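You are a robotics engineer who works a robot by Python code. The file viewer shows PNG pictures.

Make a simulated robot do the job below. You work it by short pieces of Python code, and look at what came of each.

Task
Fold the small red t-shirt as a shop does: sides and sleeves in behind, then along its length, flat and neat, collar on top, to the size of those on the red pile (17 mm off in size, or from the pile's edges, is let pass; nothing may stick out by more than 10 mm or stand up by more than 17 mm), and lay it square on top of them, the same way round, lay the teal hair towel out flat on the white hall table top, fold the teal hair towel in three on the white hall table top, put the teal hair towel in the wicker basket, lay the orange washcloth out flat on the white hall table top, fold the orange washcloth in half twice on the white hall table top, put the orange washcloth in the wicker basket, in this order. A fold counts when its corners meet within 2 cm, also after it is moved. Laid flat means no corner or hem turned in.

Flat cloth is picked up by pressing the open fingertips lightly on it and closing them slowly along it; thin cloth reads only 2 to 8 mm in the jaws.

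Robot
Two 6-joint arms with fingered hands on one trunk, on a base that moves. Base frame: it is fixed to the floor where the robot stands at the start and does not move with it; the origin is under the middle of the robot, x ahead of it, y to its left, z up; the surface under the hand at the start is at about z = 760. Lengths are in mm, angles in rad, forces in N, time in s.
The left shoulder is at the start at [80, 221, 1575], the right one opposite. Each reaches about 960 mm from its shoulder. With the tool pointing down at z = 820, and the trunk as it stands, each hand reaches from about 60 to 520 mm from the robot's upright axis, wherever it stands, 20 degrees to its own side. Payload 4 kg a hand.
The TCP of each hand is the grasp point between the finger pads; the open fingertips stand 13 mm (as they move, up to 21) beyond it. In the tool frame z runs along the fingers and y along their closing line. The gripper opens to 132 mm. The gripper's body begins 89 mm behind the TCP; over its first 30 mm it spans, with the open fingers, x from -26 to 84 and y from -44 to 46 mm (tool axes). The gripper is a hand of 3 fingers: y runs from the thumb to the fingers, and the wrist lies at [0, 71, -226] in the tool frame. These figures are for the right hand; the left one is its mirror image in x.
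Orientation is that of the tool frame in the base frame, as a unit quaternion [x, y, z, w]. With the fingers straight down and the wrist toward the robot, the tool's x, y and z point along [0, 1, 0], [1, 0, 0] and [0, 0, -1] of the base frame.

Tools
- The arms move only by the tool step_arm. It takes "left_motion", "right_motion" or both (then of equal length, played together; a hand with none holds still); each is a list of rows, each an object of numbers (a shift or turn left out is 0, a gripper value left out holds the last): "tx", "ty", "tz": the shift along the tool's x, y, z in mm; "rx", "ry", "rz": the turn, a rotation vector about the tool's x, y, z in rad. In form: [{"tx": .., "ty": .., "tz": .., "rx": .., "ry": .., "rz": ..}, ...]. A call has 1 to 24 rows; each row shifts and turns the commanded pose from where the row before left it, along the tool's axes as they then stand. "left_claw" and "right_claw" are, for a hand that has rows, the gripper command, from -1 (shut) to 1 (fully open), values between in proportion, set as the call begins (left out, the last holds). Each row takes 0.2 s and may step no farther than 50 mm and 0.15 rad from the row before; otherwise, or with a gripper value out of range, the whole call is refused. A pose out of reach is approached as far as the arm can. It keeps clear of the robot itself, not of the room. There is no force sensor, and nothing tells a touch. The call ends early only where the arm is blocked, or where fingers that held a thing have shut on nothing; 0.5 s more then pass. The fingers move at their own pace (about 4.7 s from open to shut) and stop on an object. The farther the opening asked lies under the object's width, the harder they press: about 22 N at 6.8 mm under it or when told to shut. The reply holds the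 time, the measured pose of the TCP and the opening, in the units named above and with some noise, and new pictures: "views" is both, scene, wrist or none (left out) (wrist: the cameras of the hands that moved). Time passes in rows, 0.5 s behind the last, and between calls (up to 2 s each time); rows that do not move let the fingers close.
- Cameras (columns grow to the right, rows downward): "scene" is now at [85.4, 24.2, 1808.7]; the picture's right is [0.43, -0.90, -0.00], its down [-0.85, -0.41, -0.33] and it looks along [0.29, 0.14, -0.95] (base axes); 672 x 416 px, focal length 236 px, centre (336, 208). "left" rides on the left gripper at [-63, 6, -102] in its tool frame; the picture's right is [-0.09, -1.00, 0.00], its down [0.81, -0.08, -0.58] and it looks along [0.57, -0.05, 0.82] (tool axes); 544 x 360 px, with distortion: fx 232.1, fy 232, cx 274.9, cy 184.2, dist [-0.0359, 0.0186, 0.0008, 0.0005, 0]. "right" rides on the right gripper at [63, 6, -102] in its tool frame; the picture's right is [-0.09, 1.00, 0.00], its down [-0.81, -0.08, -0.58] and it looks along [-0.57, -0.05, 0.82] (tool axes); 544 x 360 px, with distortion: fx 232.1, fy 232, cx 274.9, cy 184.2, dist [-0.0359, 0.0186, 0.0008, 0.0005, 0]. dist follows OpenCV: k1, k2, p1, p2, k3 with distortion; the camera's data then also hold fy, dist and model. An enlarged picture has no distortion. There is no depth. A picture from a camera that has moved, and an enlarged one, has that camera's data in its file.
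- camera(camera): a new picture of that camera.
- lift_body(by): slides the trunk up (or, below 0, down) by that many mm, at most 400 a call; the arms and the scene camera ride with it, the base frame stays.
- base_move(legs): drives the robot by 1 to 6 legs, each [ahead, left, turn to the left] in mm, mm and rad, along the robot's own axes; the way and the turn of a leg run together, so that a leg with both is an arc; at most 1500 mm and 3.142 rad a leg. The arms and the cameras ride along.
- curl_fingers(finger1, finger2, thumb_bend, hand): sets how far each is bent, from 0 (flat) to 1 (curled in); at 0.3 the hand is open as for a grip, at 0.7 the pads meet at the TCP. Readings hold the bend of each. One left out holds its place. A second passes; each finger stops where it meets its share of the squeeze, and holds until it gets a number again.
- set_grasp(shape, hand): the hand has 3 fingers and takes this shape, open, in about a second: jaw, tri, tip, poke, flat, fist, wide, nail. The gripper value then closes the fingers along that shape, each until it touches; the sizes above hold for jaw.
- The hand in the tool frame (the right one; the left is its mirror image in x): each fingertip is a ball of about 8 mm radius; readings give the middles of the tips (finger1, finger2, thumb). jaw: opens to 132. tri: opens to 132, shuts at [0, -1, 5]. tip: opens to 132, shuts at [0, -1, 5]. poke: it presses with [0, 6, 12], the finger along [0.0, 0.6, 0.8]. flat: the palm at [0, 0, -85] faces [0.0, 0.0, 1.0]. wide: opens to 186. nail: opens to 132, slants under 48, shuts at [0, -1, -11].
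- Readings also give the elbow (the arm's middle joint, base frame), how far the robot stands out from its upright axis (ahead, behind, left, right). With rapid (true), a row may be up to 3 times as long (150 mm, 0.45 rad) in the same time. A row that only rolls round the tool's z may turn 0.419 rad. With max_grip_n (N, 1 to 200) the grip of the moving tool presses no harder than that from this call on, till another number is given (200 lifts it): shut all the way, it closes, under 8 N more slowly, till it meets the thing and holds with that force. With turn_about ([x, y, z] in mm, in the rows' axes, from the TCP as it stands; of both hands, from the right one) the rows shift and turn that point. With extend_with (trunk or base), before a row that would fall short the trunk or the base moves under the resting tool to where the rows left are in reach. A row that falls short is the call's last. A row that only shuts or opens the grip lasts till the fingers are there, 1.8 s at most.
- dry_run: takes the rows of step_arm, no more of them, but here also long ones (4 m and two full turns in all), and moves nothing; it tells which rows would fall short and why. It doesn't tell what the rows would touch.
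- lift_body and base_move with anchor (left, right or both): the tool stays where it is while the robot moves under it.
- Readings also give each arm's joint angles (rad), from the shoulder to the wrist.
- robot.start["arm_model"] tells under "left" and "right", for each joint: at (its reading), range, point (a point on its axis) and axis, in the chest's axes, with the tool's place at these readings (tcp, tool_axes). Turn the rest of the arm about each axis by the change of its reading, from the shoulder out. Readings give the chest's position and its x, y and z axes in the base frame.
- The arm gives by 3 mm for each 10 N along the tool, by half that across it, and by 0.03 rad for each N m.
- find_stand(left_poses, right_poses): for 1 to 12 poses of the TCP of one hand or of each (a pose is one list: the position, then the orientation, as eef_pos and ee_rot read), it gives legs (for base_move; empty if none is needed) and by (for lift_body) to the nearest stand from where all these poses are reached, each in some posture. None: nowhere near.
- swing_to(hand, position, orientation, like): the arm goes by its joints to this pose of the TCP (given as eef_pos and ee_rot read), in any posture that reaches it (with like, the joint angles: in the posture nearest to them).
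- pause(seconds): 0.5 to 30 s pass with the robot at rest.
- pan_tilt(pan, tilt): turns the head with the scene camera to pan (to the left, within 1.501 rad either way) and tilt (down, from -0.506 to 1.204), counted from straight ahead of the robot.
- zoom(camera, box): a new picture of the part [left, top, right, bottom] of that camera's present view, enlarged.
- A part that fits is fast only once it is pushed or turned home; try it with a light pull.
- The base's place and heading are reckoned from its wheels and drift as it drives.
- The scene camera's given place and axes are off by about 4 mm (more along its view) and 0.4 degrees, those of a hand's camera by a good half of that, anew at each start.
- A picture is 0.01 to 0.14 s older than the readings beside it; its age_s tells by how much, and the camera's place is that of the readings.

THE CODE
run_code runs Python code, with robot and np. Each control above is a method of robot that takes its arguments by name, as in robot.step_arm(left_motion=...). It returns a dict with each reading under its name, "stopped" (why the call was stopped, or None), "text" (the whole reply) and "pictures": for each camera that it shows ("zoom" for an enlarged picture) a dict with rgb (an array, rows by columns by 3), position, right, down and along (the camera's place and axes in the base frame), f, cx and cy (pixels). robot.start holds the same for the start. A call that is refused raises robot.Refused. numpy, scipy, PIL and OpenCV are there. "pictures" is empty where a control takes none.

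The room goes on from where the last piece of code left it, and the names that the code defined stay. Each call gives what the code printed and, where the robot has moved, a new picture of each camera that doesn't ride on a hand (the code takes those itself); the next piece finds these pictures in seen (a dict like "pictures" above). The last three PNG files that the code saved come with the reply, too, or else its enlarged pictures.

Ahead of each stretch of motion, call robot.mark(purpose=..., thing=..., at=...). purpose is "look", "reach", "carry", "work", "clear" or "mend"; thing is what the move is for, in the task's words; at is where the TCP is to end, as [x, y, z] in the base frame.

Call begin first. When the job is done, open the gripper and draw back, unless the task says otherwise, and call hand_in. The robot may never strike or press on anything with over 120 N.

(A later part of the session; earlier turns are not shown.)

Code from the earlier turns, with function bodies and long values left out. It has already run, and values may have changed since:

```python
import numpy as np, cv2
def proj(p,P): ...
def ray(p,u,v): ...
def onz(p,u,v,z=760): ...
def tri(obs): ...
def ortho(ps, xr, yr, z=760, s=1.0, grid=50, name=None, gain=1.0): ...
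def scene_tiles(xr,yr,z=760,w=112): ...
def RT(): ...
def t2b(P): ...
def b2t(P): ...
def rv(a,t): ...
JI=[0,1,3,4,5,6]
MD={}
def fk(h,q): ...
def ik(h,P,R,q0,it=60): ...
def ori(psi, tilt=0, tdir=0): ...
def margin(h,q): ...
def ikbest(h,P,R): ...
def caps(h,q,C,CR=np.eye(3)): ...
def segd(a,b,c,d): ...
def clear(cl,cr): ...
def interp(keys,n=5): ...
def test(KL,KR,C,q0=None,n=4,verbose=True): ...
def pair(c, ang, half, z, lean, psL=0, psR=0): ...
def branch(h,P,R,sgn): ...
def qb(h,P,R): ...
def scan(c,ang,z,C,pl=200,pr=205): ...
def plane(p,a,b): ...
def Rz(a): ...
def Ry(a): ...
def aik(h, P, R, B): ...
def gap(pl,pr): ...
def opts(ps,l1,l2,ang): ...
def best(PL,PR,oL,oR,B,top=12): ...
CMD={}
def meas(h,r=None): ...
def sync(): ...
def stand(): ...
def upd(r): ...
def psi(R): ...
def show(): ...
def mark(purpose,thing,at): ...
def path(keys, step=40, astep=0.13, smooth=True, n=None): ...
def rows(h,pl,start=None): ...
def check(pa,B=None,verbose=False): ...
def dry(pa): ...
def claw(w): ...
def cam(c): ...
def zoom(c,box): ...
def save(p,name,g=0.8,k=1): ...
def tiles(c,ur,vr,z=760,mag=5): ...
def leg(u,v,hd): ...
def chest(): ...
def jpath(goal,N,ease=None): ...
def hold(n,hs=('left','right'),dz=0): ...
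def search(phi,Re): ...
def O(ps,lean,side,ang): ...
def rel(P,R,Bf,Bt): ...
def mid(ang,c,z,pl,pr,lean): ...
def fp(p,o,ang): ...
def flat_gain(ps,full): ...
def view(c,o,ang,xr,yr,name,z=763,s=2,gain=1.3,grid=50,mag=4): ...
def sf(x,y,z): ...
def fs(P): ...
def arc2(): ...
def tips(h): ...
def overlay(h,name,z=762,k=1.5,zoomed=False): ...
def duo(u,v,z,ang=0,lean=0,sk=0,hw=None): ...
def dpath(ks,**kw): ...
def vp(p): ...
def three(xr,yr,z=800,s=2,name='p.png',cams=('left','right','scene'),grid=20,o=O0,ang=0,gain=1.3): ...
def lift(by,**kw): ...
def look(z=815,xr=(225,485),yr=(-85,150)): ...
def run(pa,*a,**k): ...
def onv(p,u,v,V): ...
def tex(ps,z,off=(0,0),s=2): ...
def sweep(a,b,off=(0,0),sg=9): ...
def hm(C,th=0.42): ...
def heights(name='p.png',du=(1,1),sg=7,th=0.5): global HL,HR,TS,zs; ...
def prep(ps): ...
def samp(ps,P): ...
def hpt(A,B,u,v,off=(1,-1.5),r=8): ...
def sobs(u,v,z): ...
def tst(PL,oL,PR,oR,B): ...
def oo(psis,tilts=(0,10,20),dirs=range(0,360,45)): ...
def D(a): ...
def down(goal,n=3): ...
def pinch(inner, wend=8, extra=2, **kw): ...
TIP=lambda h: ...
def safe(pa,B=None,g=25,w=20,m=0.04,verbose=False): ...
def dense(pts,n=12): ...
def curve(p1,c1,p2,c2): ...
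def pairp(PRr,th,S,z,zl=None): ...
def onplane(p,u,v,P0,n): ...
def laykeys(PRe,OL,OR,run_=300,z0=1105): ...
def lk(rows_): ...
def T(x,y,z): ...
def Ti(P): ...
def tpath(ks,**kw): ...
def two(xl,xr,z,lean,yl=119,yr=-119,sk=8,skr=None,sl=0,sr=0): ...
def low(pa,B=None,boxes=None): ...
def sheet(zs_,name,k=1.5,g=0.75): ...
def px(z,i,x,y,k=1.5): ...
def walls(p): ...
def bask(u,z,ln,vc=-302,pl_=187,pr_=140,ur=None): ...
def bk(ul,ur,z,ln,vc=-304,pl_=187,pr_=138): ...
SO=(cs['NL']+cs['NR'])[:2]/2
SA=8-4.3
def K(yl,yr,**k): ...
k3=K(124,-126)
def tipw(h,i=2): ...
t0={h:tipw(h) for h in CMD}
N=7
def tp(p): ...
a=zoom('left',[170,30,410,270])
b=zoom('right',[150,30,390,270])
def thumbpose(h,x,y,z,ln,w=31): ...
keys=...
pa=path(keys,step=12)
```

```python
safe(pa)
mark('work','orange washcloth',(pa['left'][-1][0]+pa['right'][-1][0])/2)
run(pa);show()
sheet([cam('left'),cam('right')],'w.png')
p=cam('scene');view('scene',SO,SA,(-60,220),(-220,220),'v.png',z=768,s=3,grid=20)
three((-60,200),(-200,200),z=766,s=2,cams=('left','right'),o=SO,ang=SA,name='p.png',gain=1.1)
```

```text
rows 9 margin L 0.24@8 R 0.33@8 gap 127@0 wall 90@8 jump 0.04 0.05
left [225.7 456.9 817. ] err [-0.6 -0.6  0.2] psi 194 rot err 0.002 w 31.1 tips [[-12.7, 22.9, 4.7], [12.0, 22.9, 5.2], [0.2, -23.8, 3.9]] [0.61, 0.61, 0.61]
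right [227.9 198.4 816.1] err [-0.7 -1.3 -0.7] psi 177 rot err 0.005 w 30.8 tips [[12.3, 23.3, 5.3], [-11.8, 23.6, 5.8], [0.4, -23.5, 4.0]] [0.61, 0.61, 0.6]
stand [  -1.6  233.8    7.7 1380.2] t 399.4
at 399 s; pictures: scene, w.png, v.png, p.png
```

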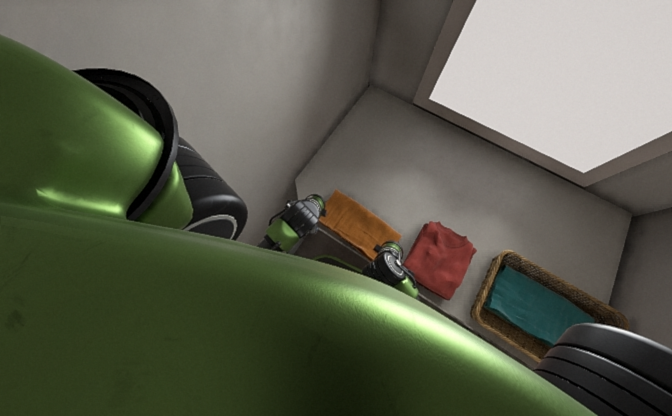

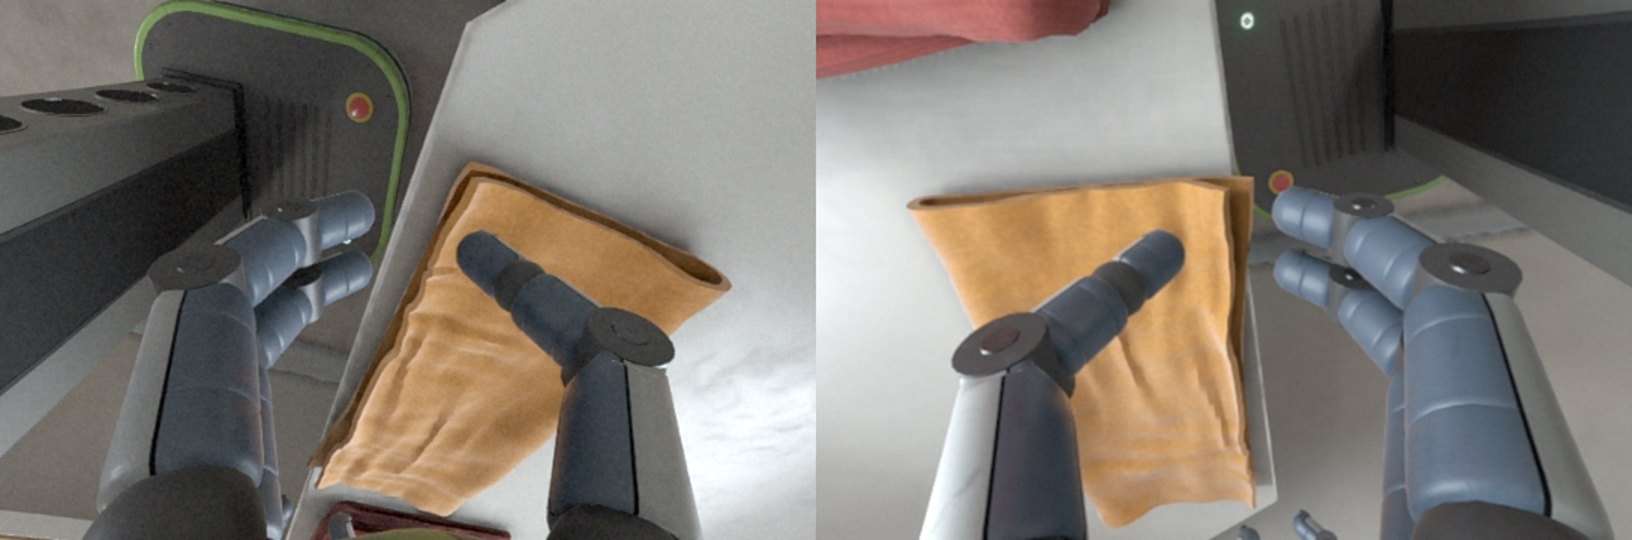

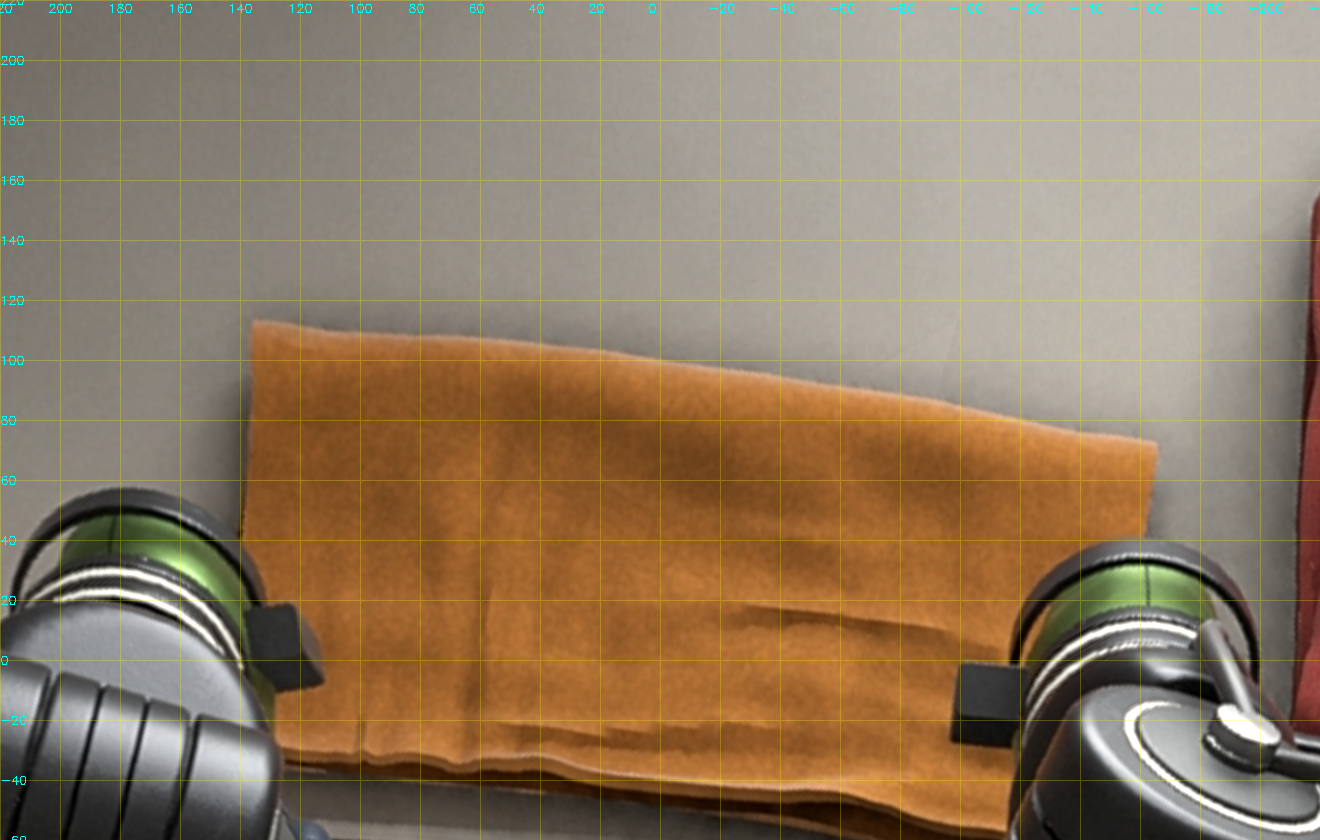

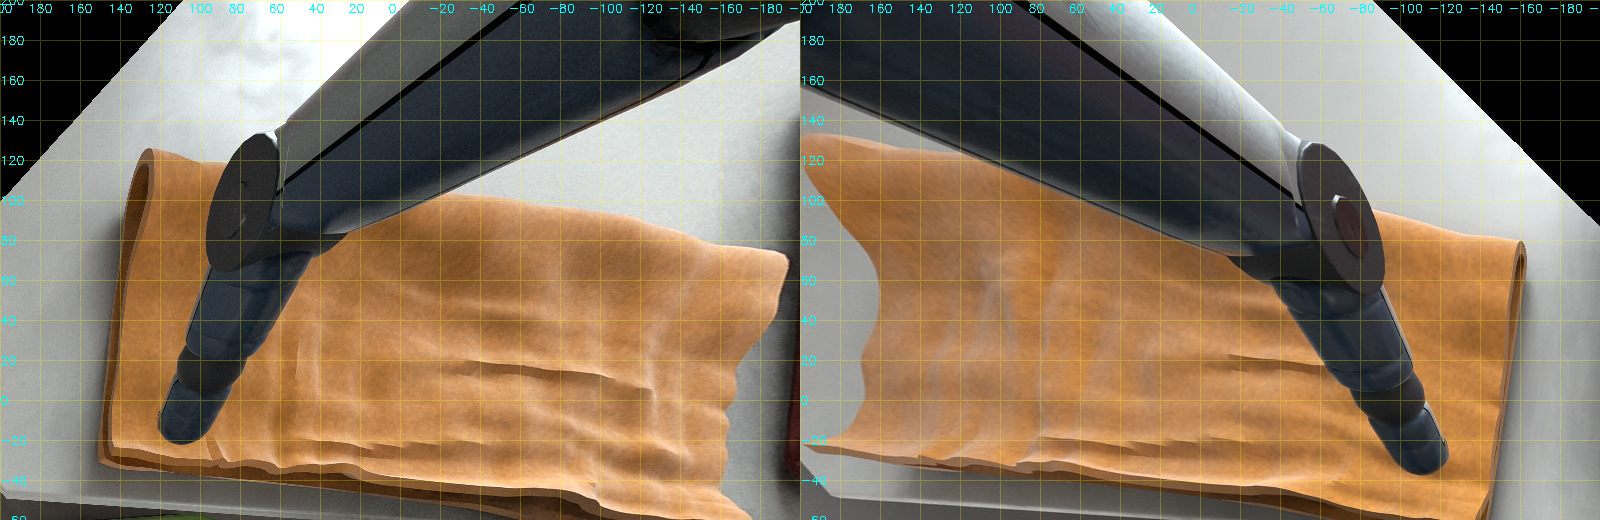

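```python
z1=[zoom('left',[285,90,365,170]),zoom('right',[240,280,320,360]),zoom('left',[190,270,270,350]),zoom('right',[225,90,305,170])]
sheet(z1,'w.png',k=1.2)
print([p['rgb'].shape for p in z1])
```

```text
[(358, 544, 3), (358, 544, 3), (358, 544, 3), (358, 544, 3)]
at 399 s; pictures: w.png
```

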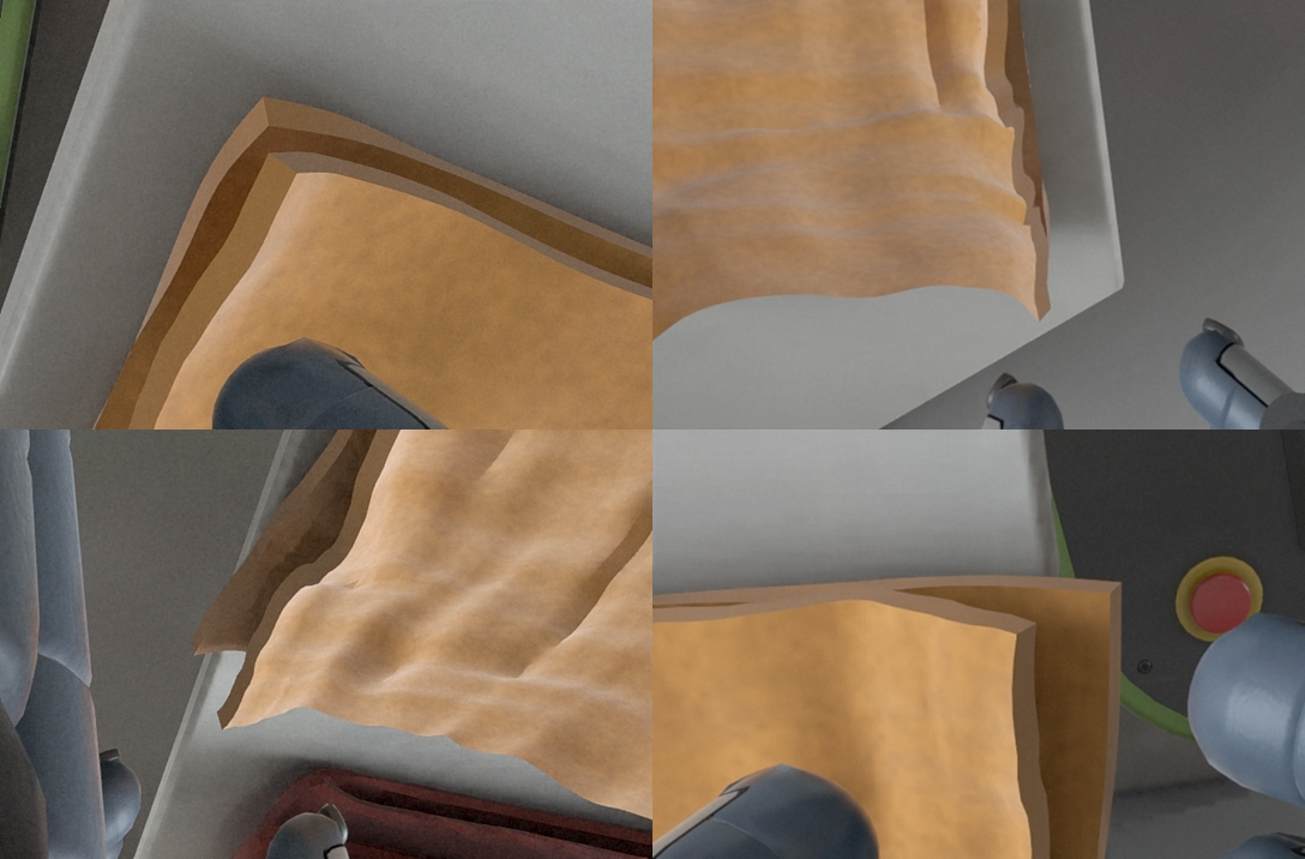

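```python
def px2(zs,i,x,y,k=1.2): return (zs[i],(x-544*k*(i%2))/k,(y-358*k*(i//2))/k)
for nm,o in [('topL',[px2(z1,0,283,163),px2(z1,1,1045,315)]),('topR',[px2(z1,2,222,720),px2(z1,3,1026,628)]),('lowR',[px2(z1,2,195,647),px2(z1,3,1115,588)])]:
    X,e=tri(o);print(nm,Ti(X),X,np.round(e,1))
for z in(764,770,776):print('lowL',z,Ti(onz(*px2(z1,0,266,111),z)))
z2=[zoom('left',[420,140,520,240]),zoom('right',[150,280,250,360]),zoom('left',[250,280,350,360]),zoom('right',[30,90,130,190])]
sheet(z2,'w.png',k=1.2)
```

```text
topL [-29.6 149.1 784.1] [242.4 479.8 784.1] [0. 0.]
topR [ -64.4 -141.1  779.9] [226.4 187.9 779.9] [0.5 0.5]
lowR [ -75.6 -138.4  765.5] [215.1 189.9 765.5] [0.7 0.7]
lowL 764 [-29.2 148.8 764. ]
lowL 770 [-30.5 150.3 770. ]
lowL 776 [-31.7 151.9 776. ]
at 399 s; pictures: w.png
```

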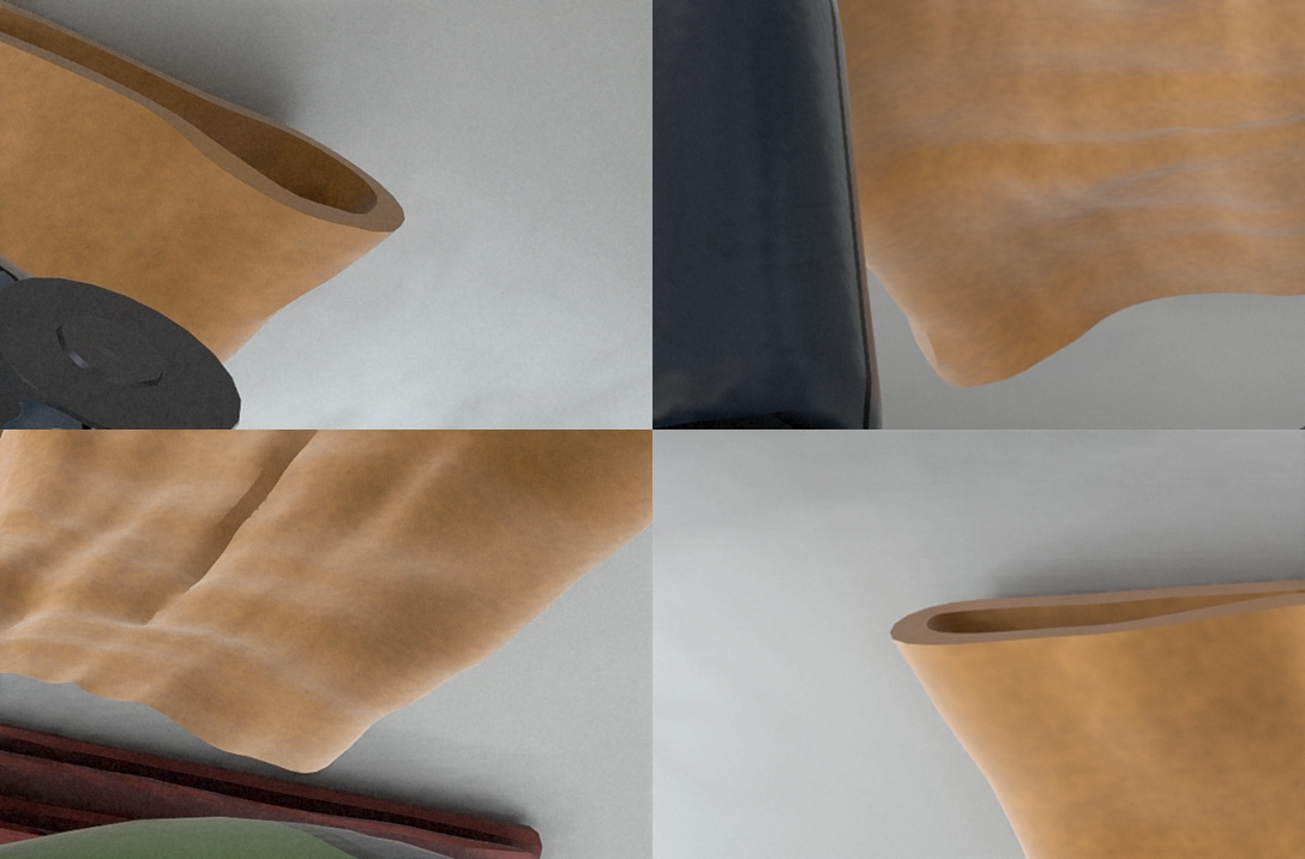

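```python
for nm,o in [('foldL',[px2(z2,0,403,222),px2(z2,1,950,380)]),('foldR',[px2(z2,2,325,765),px2(z2,3,892,636)])]:
    X,e=tri(o);print(nm,Ti(X),X,np.round(e,1))
cL=T(-30,149.5,0)[:2];cR=T(-70,-139.8,0)[:2];d=cL-cR
SOold,SAold=SO.copy(),SA
SO=(cL+cR)/2;SA=np.degrees(np.arctan2(-d[0],d[1]));print(SO,SA,np.linalg.norm(d))
p=cam('scene');view('scene',SO,SA,(-60,220),(-260,220),'v.png',z=768,s=3,grid=20)
```

```text
foldL [100.5 135.3 788.2] [373.1 474.4 788.2] [1. 1.]
foldR [  66.5 -162.8  777.1] [358.4 174.7 777.1] [1.6 1.6]
[231.4 334.5] -4.172077489832885 292.05220423753013
at 399 s; pictures: v.png
```

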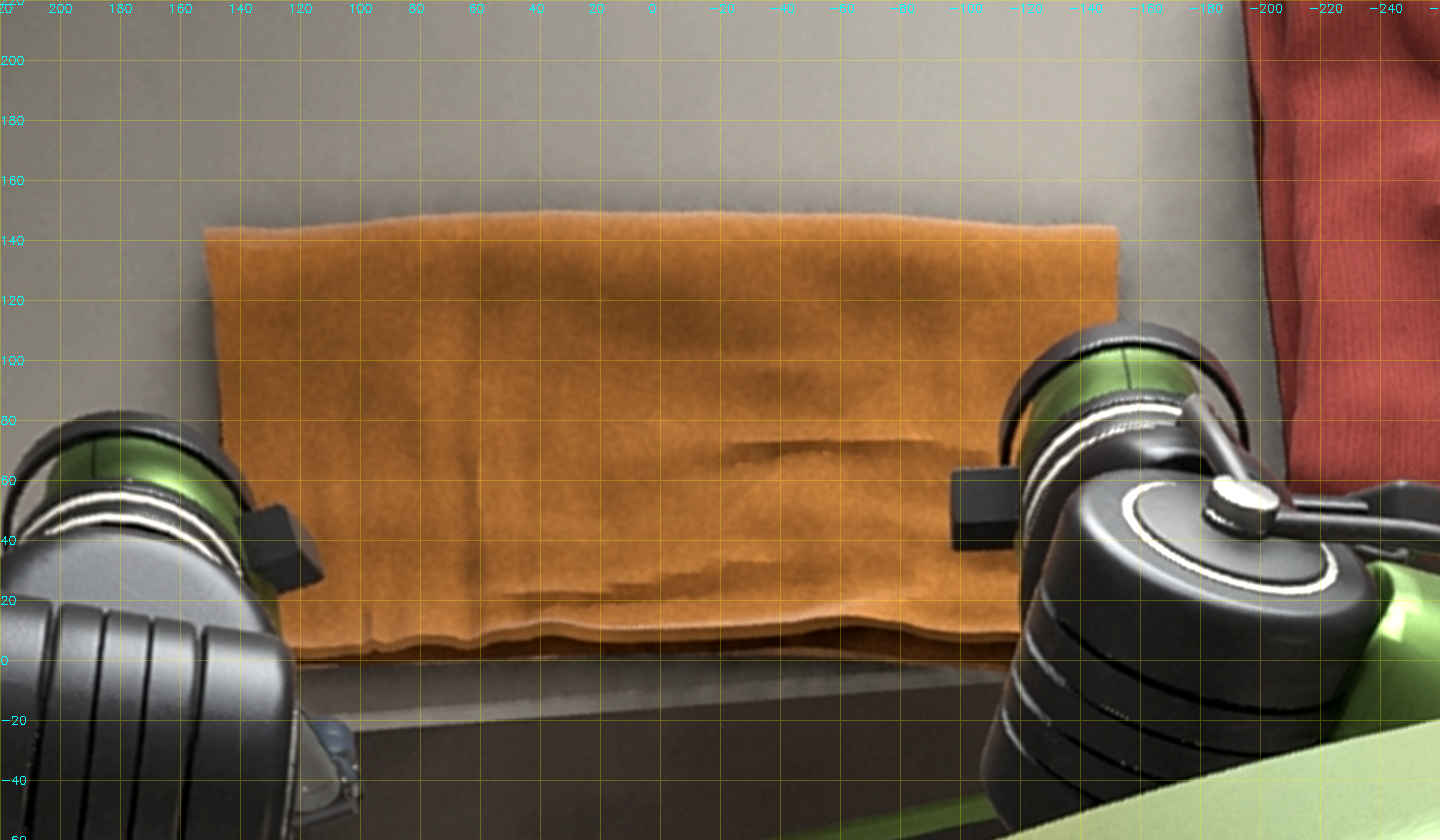

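```python
def FO(ps,ln,fw=0): # ln: back of the hand leans to the left; fw: leans away
    return rv([-np.sin(np.radians(SA)),np.cos(np.radians(SA)),0],np.radians(fw))@ori(SA+ps,ln,SA+90)
KF=[(48,-135,800,-4),(48,-135,775,-4),(48,-110,800,0),(48,-60,852,12),(48,0,882,22),(48,60,858,33),(48,118,800,42)]
for cz in(1380,1420,1450,1480,1510):
  for ps in(255,262,270):
    B=(-1.6,233.8,7.7,cz)
    q,m,pts=aik('left',np.array([T(*k_[:3]) for k_ in KF]),np.array([FO(ps,k_[3]) for k_ in KF]),B)
    print(cz,ps,np.round(m,2).tolist(),'wall',round(walls(pts).min()),np.round(q[1][JI],2).tolist(),np.round(q[-1][JI],2).tolist())
print(MD['left']['rg'])
```

```text
1380 255 [-0.16, -0.1, -0.1, -0.04, 0.1, 0.29, 0.47] wall 60 [-1.19, 0.04, 1.6, -0.64, -2.11, -1.06] [0.23, -0.38, 2.04, 0.12, -1.53, -2.2]
1380 262 [-0.22, -0.16, -0.16, -0.11, 0.01, 0.24, 0.4] wall 62 [-1.18, 0.06, 1.58, -0.59, -2.17, -0.95] [0.21, -0.36, 2.03, 0.07, -1.61, -2.09]
1380 270 [-0.28, -0.22, -0.23, -0.18, -0.08, 0.14, 0.31] wall 63 [-1.16, 0.07, 1.56, -0.53, -2.22, -0.82] [0.19, -0.33, 2.01, 0.03, -1.69, -1.97]
1420 255 [-0.07, -0.01, -0.01, 0.07, 0.22, 0.39, 0.59] wall 60 [-1.19, 0.05, 1.47, -0.6, -2.02, -0.98] [0.23, -0.37, 1.92, 0.12, -1.42, -2.22]
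1420 262 [-0.12, -0.06, -0.07, 0.0, 0.13, 0.36, 0.52] wall 62 [-1.18, 0.07, 1.45, -0.55, -2.07, -0.87] [0.21, -0.35, 1.91, 0.07, -1.49, -2.1]
1420 270 [-0.18, -0.11, -0.13, -0.07, 0.04, 0.26, 0.43] wall 63 [-1.16, 0.09, 1.43, -0.49, -2.12, -0.75] [0.19, -0.33, 1.89, 0.03, -1.58, -1.97]
1450 255 [0.0, 0.07, 0.06, 0.15, 0.3, 0.48, 0.67] wall 60 [-1.19, 0.07, 1.36, -0.58, -1.94, -0.92] [0.23, -0.35, 1.82, 0.12, -1.34, -2.23]
1450 262 [-0.05, 0.02, 0.01, 0.08, 0.22, 0.44, 0.6] wall 62 [-1.18, 0.09, 1.34, -0.53, -1.99, -0.82] [0.21, -0.34, 1.81, 0.07, -1.41, -2.1]
1450 270 [-0.1, -0.03, -0.05, 0.01, 0.13, 0.35, 0.51] wall 63 [-1.16, 0.1, 1.31, -0.47, -2.04, -0.7] [0.19, -0.31, 1.79, 0.03, -1.49, -1.98]
1480 255 [0.08, 0.15, 0.14, 0.23, 0.38, 0.57, 0.76] wall 60 [-1.19, 0.09, 1.23, -0.56, -1.86, -0.87] [0.23, -0.33, 1.71, 0.12, -1.25, -2.24]
1480 262 [0.03, 0.1, 0.09, 0.16, 0.3, 0.53, 0.68] wall 62 [-1.18, 0.11, 1.21, -0.51, -1.9, -0.77] [0.21, -0.32, 1.7, 0.07, -1.32, -2.11]
1480 270 [-0.02, 0.06, 0.03, 0.09, 0.21, 0.43, 0.6] wall 63 [-1.16, 0.13, 1.19, -0.45, -1.95, -0.65] [0.19, -0.3, 1.69, 0.03, -1.41, -1.98]
1510 255 [0.16, 0.24, 0.22, 0.3, 0.47, 0.67, 0.75] wall 60 [-1.19, 0.13, 1.09, -0.55, -1.77, -0.81] [0.23, -0.31, 1.6, 0.13, -1.17, -2.25]
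1510 262 [0.12, 0.2, 0.17, 0.24, 0.38, 0.61, 0.77] wall 62 [-1.18, 0.15, 1.07, -0.5, -1.81, -0.72] [0.21, -0.29, 1.59, 0.08, -1.24, -2.12]
1510 270 [0.07, 0.16, 0.12, 0.17, 0.29, 0.52, 0.69] wall 63 [-1.16, 0.17, 1.04, -0.43, -1.85, -0.6] [0.19, -0.27, 1.58, 0.03, -1.32, -1.98]
[[-1.9  1.9]
 [-1.2  2.2]
 [ 0.   0. ]
 [ 0.   2.6]
 [-2.9  2.9]
 [-2.   2. ]
 [-3.   3. ]]
at 399 s; pictures: none, as the robot has not moved
```

```python
KC=[(T(15,110,810),ori(180+SA,-8,SA)),(T(15,110,778),ori(180+SA,-8,SA)),(T(70,110,900),ori(180+SA,-5,SA)),(T(90,80,1010),ori(170+SA,0,SA)),
    ([380,100,1020],ori(140)),([410,-200,1020],ori(100)),([420,-370,1000],ori(90)),([420,-370,920],ori(90,5,90)),([420,-310,870],ori(90,10,90)),([420,-255,815],ori(90,12,90))]
for cz in(1420,1460,1490,1515):
    B=(-1.6,233.8,7.7,cz)
    q,m,pts=aik('right',np.array([a for a,b in KC],float),np.array([b for a,b in KC]),B)
    print(cz,np.round(m,2).tolist(),'wall',np.round(walls(pts)).tolist())
print(np.round(q[:,JI],2).tolist())
for cz in(1515,):
  for P,ps in [([330,-40,980],150),([360,-40,960],140),([380,-20,960],150),([400,0,960],150),([420,20,950],150),([450,60,950],140)]:
    B=(-1.6,233.8,7.7,cz);print(P,ps,tst(T(48,-135,775),FO(265,-4),P,ori(ps),B))
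```

```text
1420 [0.45, 0.52, 0.36, 0.04, 0.08, 0.23, 0.41, 0.63, 0.75, 0.79] wall [159.0, 159.0, 164.0, 185.0, 463.0, 275.0, 105.0, 116.0, 185.0, 244.0]
1460 [0.53, 0.53, 0.45, 0.12, 0.16, 0.34, 0.51, 0.69, 0.84, 0.86] wall [159.0, 159.0, 164.0, 185.0, 450.0, 275.0, 105.0, 116.0, 185.0, 244.0]
1490 [0.54, 0.39, 0.51, 0.19, 0.22, 0.42, 0.57, 0.74, 0.9, 0.85] wall [159.0, 159.0, 164.0, 185.0, 443.0, 275.0, 105.0, 116.0, 185.0, 244.0]
1515 [0.42, 0.26, 0.56, 0.24, 0.28, 0.47, 0.6, 0.78, 0.89, 0.72] wall [159.0, 159.0, 164.0, 185.0, 438.0, 275.0, 105.0, 116.0, 185.0, 244.0]
[[-1.33, 0.19, 1.1, -0.86, -1.35, -1.38], [-1.33, 0.24, 0.92, -0.89, -1.27, -1.28], [-1.18, 0.14, 1.44, -0.78, -1.45, -1.71], [-1.08, 0.14, 1.78, -0.71, -1.77, -1.89], [-0.37, -0.32, 2.29, -0.65, -1.65, -2.1], [0.63, -0.1, 2.09, -0.53, -1.52, -2.34], [0.94, 0.2, 1.68, -0.47, -1.36, -2.4], [0.91, 0.14, 1.5, -0.6, -1.11, -2.22], [0.76, 0.02, 1.48, -0.8, -1.05, -1.94], [0.62, -0.03, 1.35, -0.94, -1.04, -1.67]]
[330, -40, 980] 150 L [-1.17, 0.17, 1.03, -0.47, -1.81, -0.66] 0.20 R [0.32, -0.6, 2.34, -0.25, -1.08, -2.76] 0.22 gap 92 wall 143
[360, -40, 960] 140 L [-1.17, 0.17, 1.03, -0.47, -1.81, -0.66] 0.20 R [0.23, -0.5, 2.23, -0.41, -1.15, -2.49] 0.34 gap 102 wall 143
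[380, -20, 960] 150 L [-1.17, 0.17, 1.03, -0.47, -1.81, -0.66] 0.20 R [0.18, -0.47, 2.21, -0.33, -1.12, -2.61] 0.36 gap 99 wall 143
[400, 0, 960] 150 L [-1.17, 0.17, 1.03, -0.47, -1.81, -0.66] 0.20 R [0.09, -0.41, 2.17, -0.38, -1.17, -2.53] 0.40 gap 100 wall 143
[420, 20, 950] 150 L [-1.17, 0.17, 1.03, -0.47, -1.81, -0.66] 0.20 R [0.01, -0.35, 2.1, -0.43, -1.19, -2.45] 0.47 gap 90 wall 143
[450, 60, 950] 140 L [-1.17, 0.17, 1.03, -0.47, -1.81, -0.66] 0.20 R [-0.14, -0.22, 2.0, -0.57, -1.37, -2.17] 0.57 gap 75 wall 143
at 399 s; pictures: none, as the robot has not moved
```

```python
B=(-1.6,233.8,7.7,1515)
sv=dict(CMD)
for h in CMD: CMD[h]=(CMD[h][0]+[0,0,135],CMD[h][1])
keys={'left':[(T(20,40,915),FO(225,0)),(T(44,-90,850),FO(256,0)),(T(47,-132,803),FO(266,-3))],
      'right':[([310,70,960],ori(168)),([375,5,955],ori(160)),([400,-10,950],ori(158))]}
pa=path(keys,step=40,astep=0.13);check(pa,B,True);low(pa,B)
CMD.update(sv)
```

```text
rows 10 margin L 0.09@8 R 0.25@2 gap 78@8 wall 32@2 jump 0.25 0.23
0 [-0.49, -0.69, 2.28, -0.48, -1.1, -2.32] 0.28 [-0.93, -0.61, 2.28, -0.62, -1.39, -1.97] 0.29 150 57
1 [-0.64, -0.63, 2.23, -0.59, -1.24, -2.07] 0.34 [-0.7, -0.66, 2.31, -0.57, -1.27, -2.11] 0.26 156 38
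2 [-0.76, -0.56, 2.16, -0.66, -1.38, -1.87] 0.40 [-0.47, -0.67, 2.31, -0.51, -1.16, -2.28] 0.25 156 32
3 [-0.86, -0.49, 2.09, -0.69, -1.51, -1.69] 0.48 [-0.29, -0.66, 2.31, -0.44, -1.09, -2.42] 0.26 149 37
4 [-0.94, -0.4, 2.0, -0.7, -1.64, -1.54] 0.37 [-0.15, -0.63, 2.29, -0.37, -1.07, -2.54] 0.27 137 52
5 [-1.0, -0.3, 1.89, -0.68, -1.75, -1.38] 0.26 [-0.04, -0.59, 2.28, -0.32, -1.06, -2.63] 0.29 120 74
6 [-1.05, -0.2, 1.76, -0.65, -1.83, -1.22] 0.17 [0.04, -0.56, 2.25, -0.29, -1.06, -2.68] 0.31 103 101
7 [-1.09, -0.11, 1.62, -0.59, -1.89, -1.06] 0.12 [0.1, -0.51, 2.22, -0.27, -1.06, -2.71] 0.29 87 129
8 [-1.13, -0.01, 1.44, -0.54, -1.92, -0.89] 0.09 [0.14, -0.47, 2.19, -0.26, -1.07, -2.74] 0.26 78 143
9 [-1.16, 0.11, 1.2, -0.47, -1.9, -0.71] 0.11 [0.17, -0.42, 2.15, -0.25, -1.07, -2.75] 0.25 82 143
clear of table, pile, basket [89, 53, 244, 236, 171, 175]
at 399 s; pictures: none, as the robot has not moved
```

```python
mark('reach','orange washcloth',T(47,-132,803))
lift(135);print(stand())
keys={'left':[(T(45,50,918),FO(222,0)),(T(52,-90,852),FO(255,1)),(T(47,-131,803),FO(265,-2))],
      'right':[([310,70,960],ori(168)),([375,5,955],ori(160)),([400,-10,950],ori(158))]}
pa=path(keys,step=40,astep=0.13);safe(pa);low(pa)
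run(pa,L=38);show()
sheet([cam('left'),cam('right')],'w.png')
p=cam('scene');view('scene',SO,SA,(-60,220),(-260,220),'v.png',z=768,s=3,grid=20)
three((-40,180),(-240,-40),z=764,s=3,cams=('left','right'),o=SO,ang=SA,name='p.png',gain=1.1)
```

```text
(np.float64(-1.579058999165711), np.float64(233.75231886053487), np.float64(7.734930234266113), 1515.4)
rows 10 margin L 0.11@8 R 0.25@2 gap 79@8 wall 56@2 jump 0.24 0.24
clear of table, pile, basket [89, 55, 249, 236, 171, 175]
left [268.5 199.7 802.5] err [-0.2 -0.7 -0.5] psi 260 rot err 0.008 w 38.6 tips [[-12.1, 27.0, 6.1], [12.0, 27.0, 5.3], [0.0, -28.1, 4.1]] [0.59, 0.59, 0.58]
right [399.8 -11.6 948.4] err [-0.2 -1.6 -1.6] psi 158 rot err 0.006 w 30.8 tips [[12.3, 23.3, 5.3], [-11.8, 23.6, 5.8], [0.1, -25.1, 4.1]] [0.61, 0.61, 0.6]
stand [  -1.6  233.8    7.7 1515.4] t 404.2
at 404 s; pictures: scene, w.png, v.png, p.png
```

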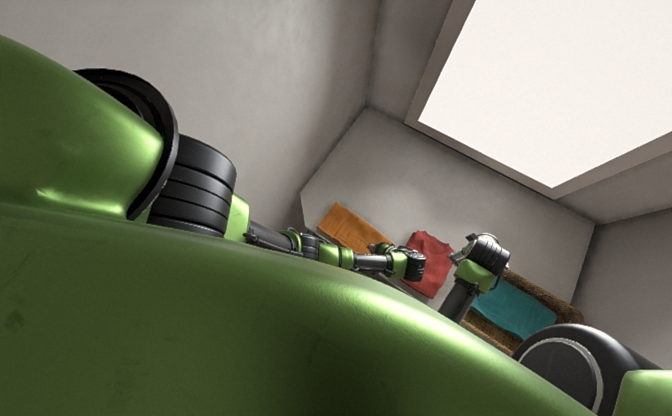

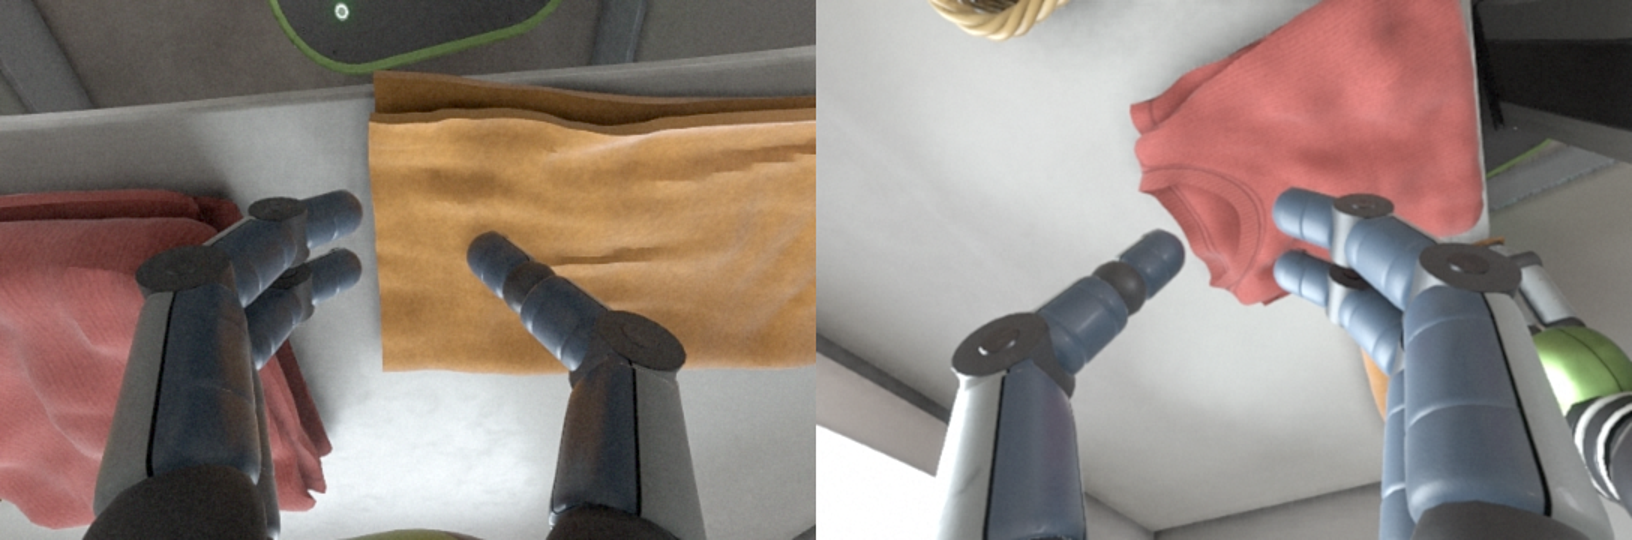

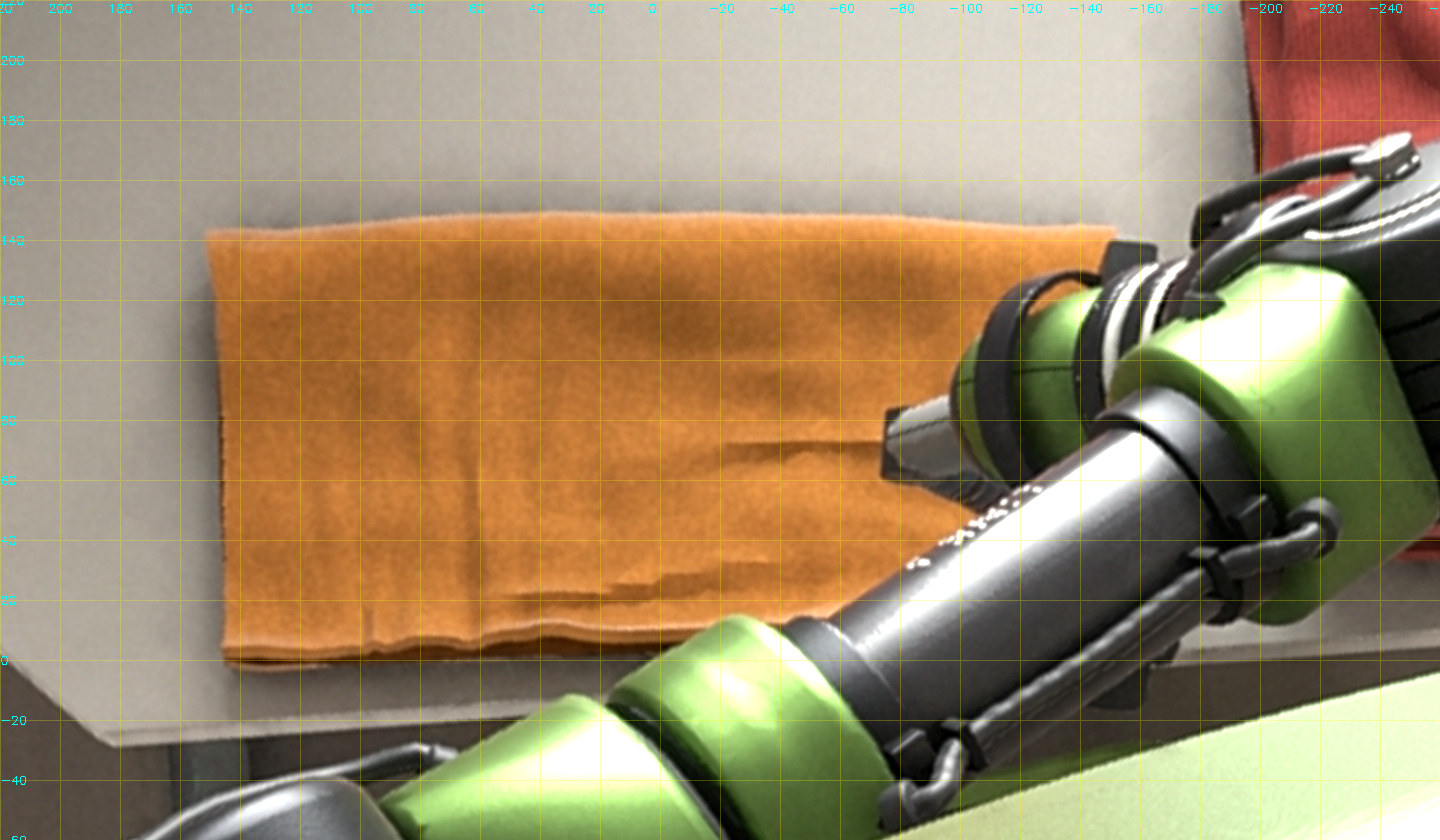

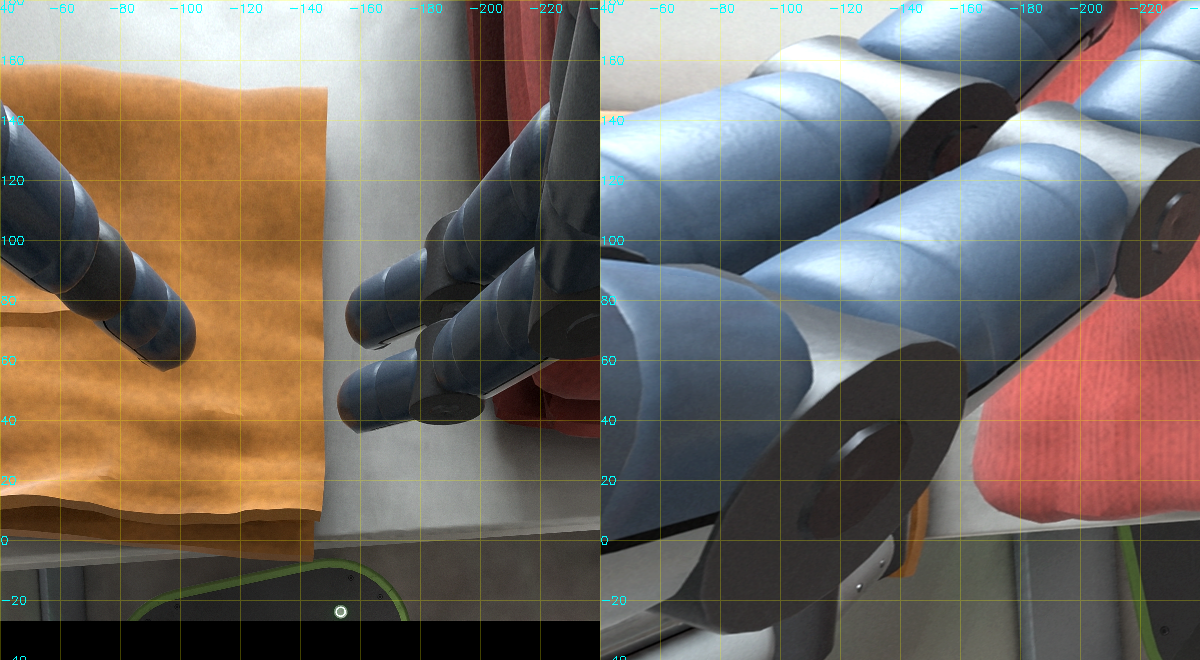

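```python
down({'left':(T(47,-132.5,774.3),FO(266,-3.5))},n=3);show()
a=cam('left')
pinch({'left':-1},wend=7);show()
sheet([a,cam('left'),zoom('left',[210,60,370,220]),zoom('right',[420,110,544,260])],'w.png')
```

```text
left [268.4 197.7 775.9] err [-0.3 -1.2  1.6] psi 262 rot err 0.008 w 39.5 tips [[-12.1, 27.0, 6.1], [12.0, 27.0, 5.3], [0.0, -28.1, 4.1]] [0.59, 0.59, 0.58]
right [399.9 -11.8 948.3] err [-0.1 -1.8 -1.7] psi 158 rot err 0.006 w 30.8 tips [[12.3, 23.3, 5.3], [-11.8, 23.6, 5.8], [0.1, -25.1, 4.1]] [0.61, 0.61, 0.6]
stand [  -1.6  233.8    7.7 1515.5] t 405.5
left [271.  211.4 776.7] err [ 0.1 -3.   2.4] psi 262 rot err 0.004 w 5.3 tips [[-11.8, 8.1, 6.5], [12.3, 6.8, 6.3], [-0.2, -16.8, 4.0]] [0.7, 0.7, 0.65]
right [399.7 -12.1 948.3] err [-0.3 -2.1 -1.7] psi 158 rot err 0.006 w 30.8 tips [[12.3, 23.3, 5.3], [-11.8, 23.6, 5.8], [0.1, -25.1, 4.1]] [0.61, 0.61, 0.6]
stand [  -1.6  233.8    7.7 1515.4] t 407.8
at 408 s; pictures: scene, w.png
```

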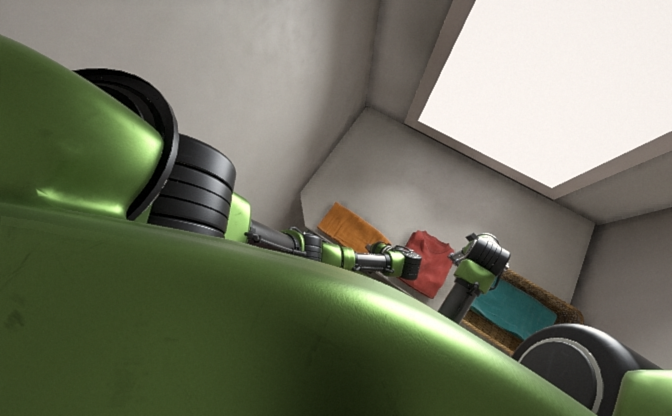

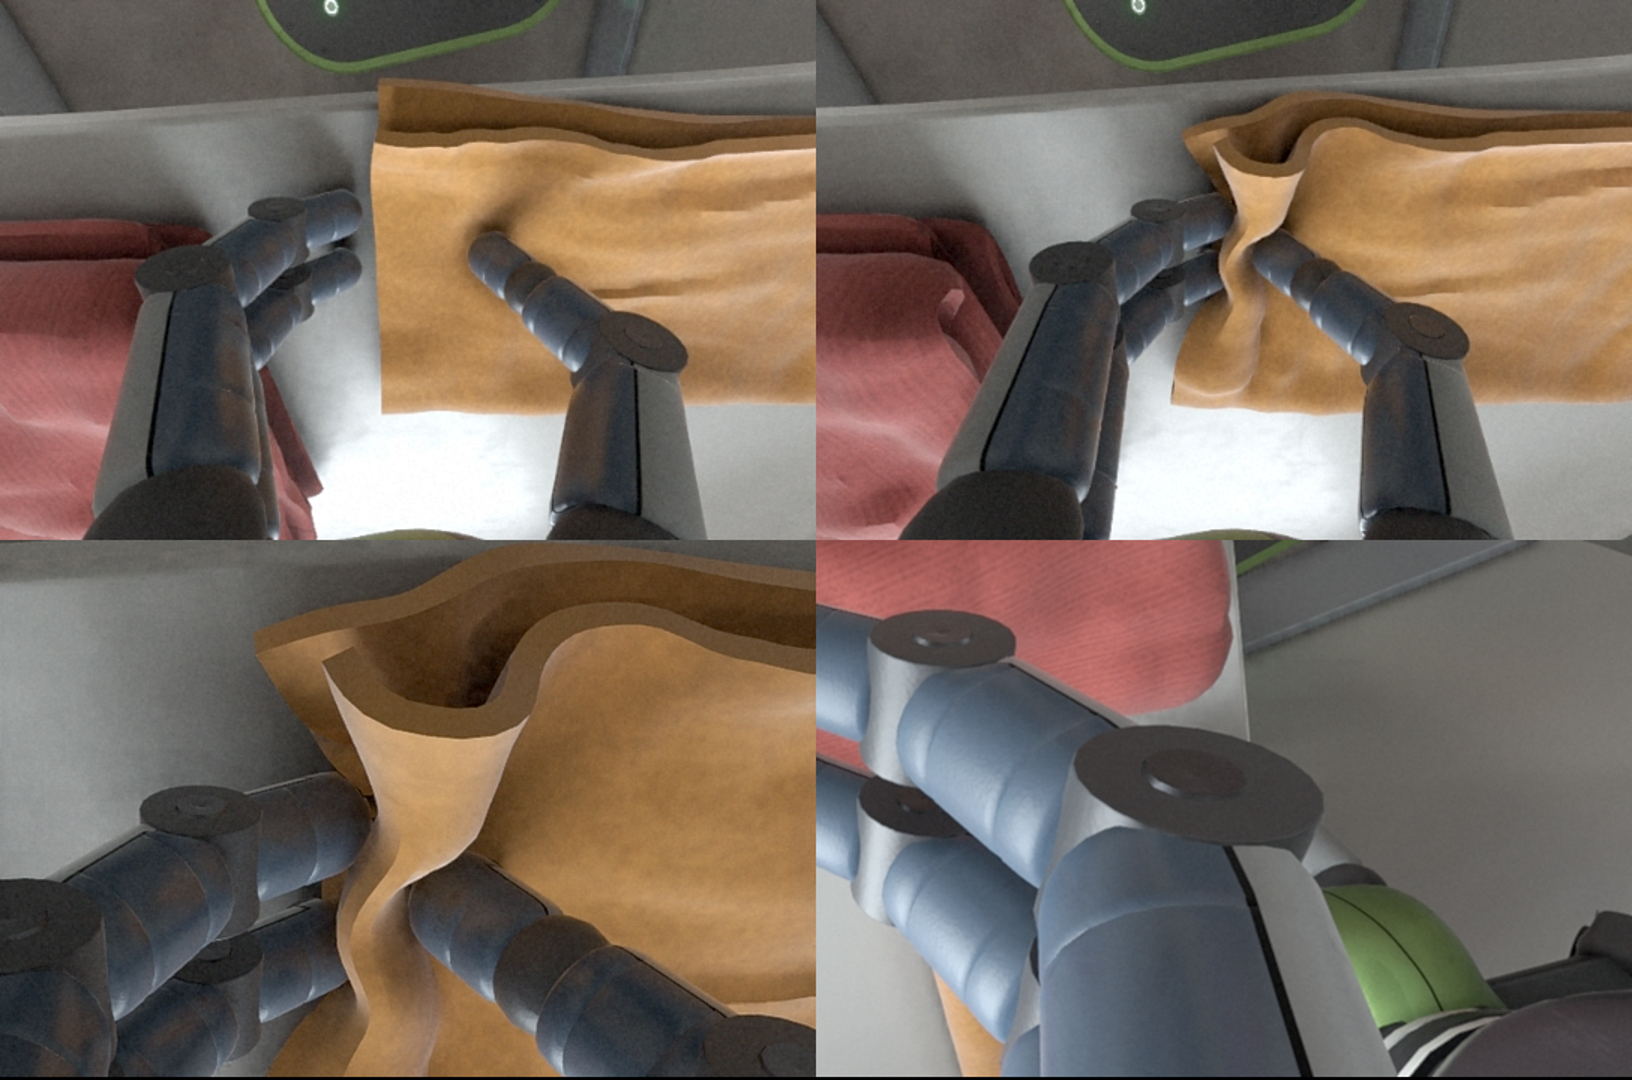

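```python
print(Ti(CMD['left'][0]))
mark('work','orange washcloth',T(47,118,800))
pa=path({'left':[(T(47,-113,790),FO(266,-1)),(T(47,-102,812),FO(266,3))]},step=12);safe(pa);run(pa);show()
sheet([cam('left'),zoom('left',[190,40,390,240])],'w.png')
p=cam('scene');view('scene',SO,SA,(-60,220),(-260,220),'v.png',z=768,s=3,grid=20)
```

```text
[  48.1 -117.   774.3]
rows 4 margin L 0.16@3 R 0.25@0 gap 105@2 wall 143@0 jump 0.08 0.00
left [270.3 228.9 811.8] err [-0.5 -0.5 -0.2] psi 262 rot err 0.004 w 6.2 tips [[-12.6, 4.3, 5.0], [12.7, 5.5, 5.8], [-0.7, -14.1, 1.8]] [0.71, 0.71, 0.65]
right [400.1 -11.5 948.4] err [ 0.1 -1.5 -1.6] psi 158 rot err 0.006 w 30.8 tips [[12.3, 23.3, 5.3], [-11.8, 23.6, 5.8], [0.1, -25.1, 4.1]] [0.61, 0.61, 0.6]
stand [  -1.6  233.9    7.7 1515.4] t 409.3
at 409 s; pictures: scene, w.png, v.png
```

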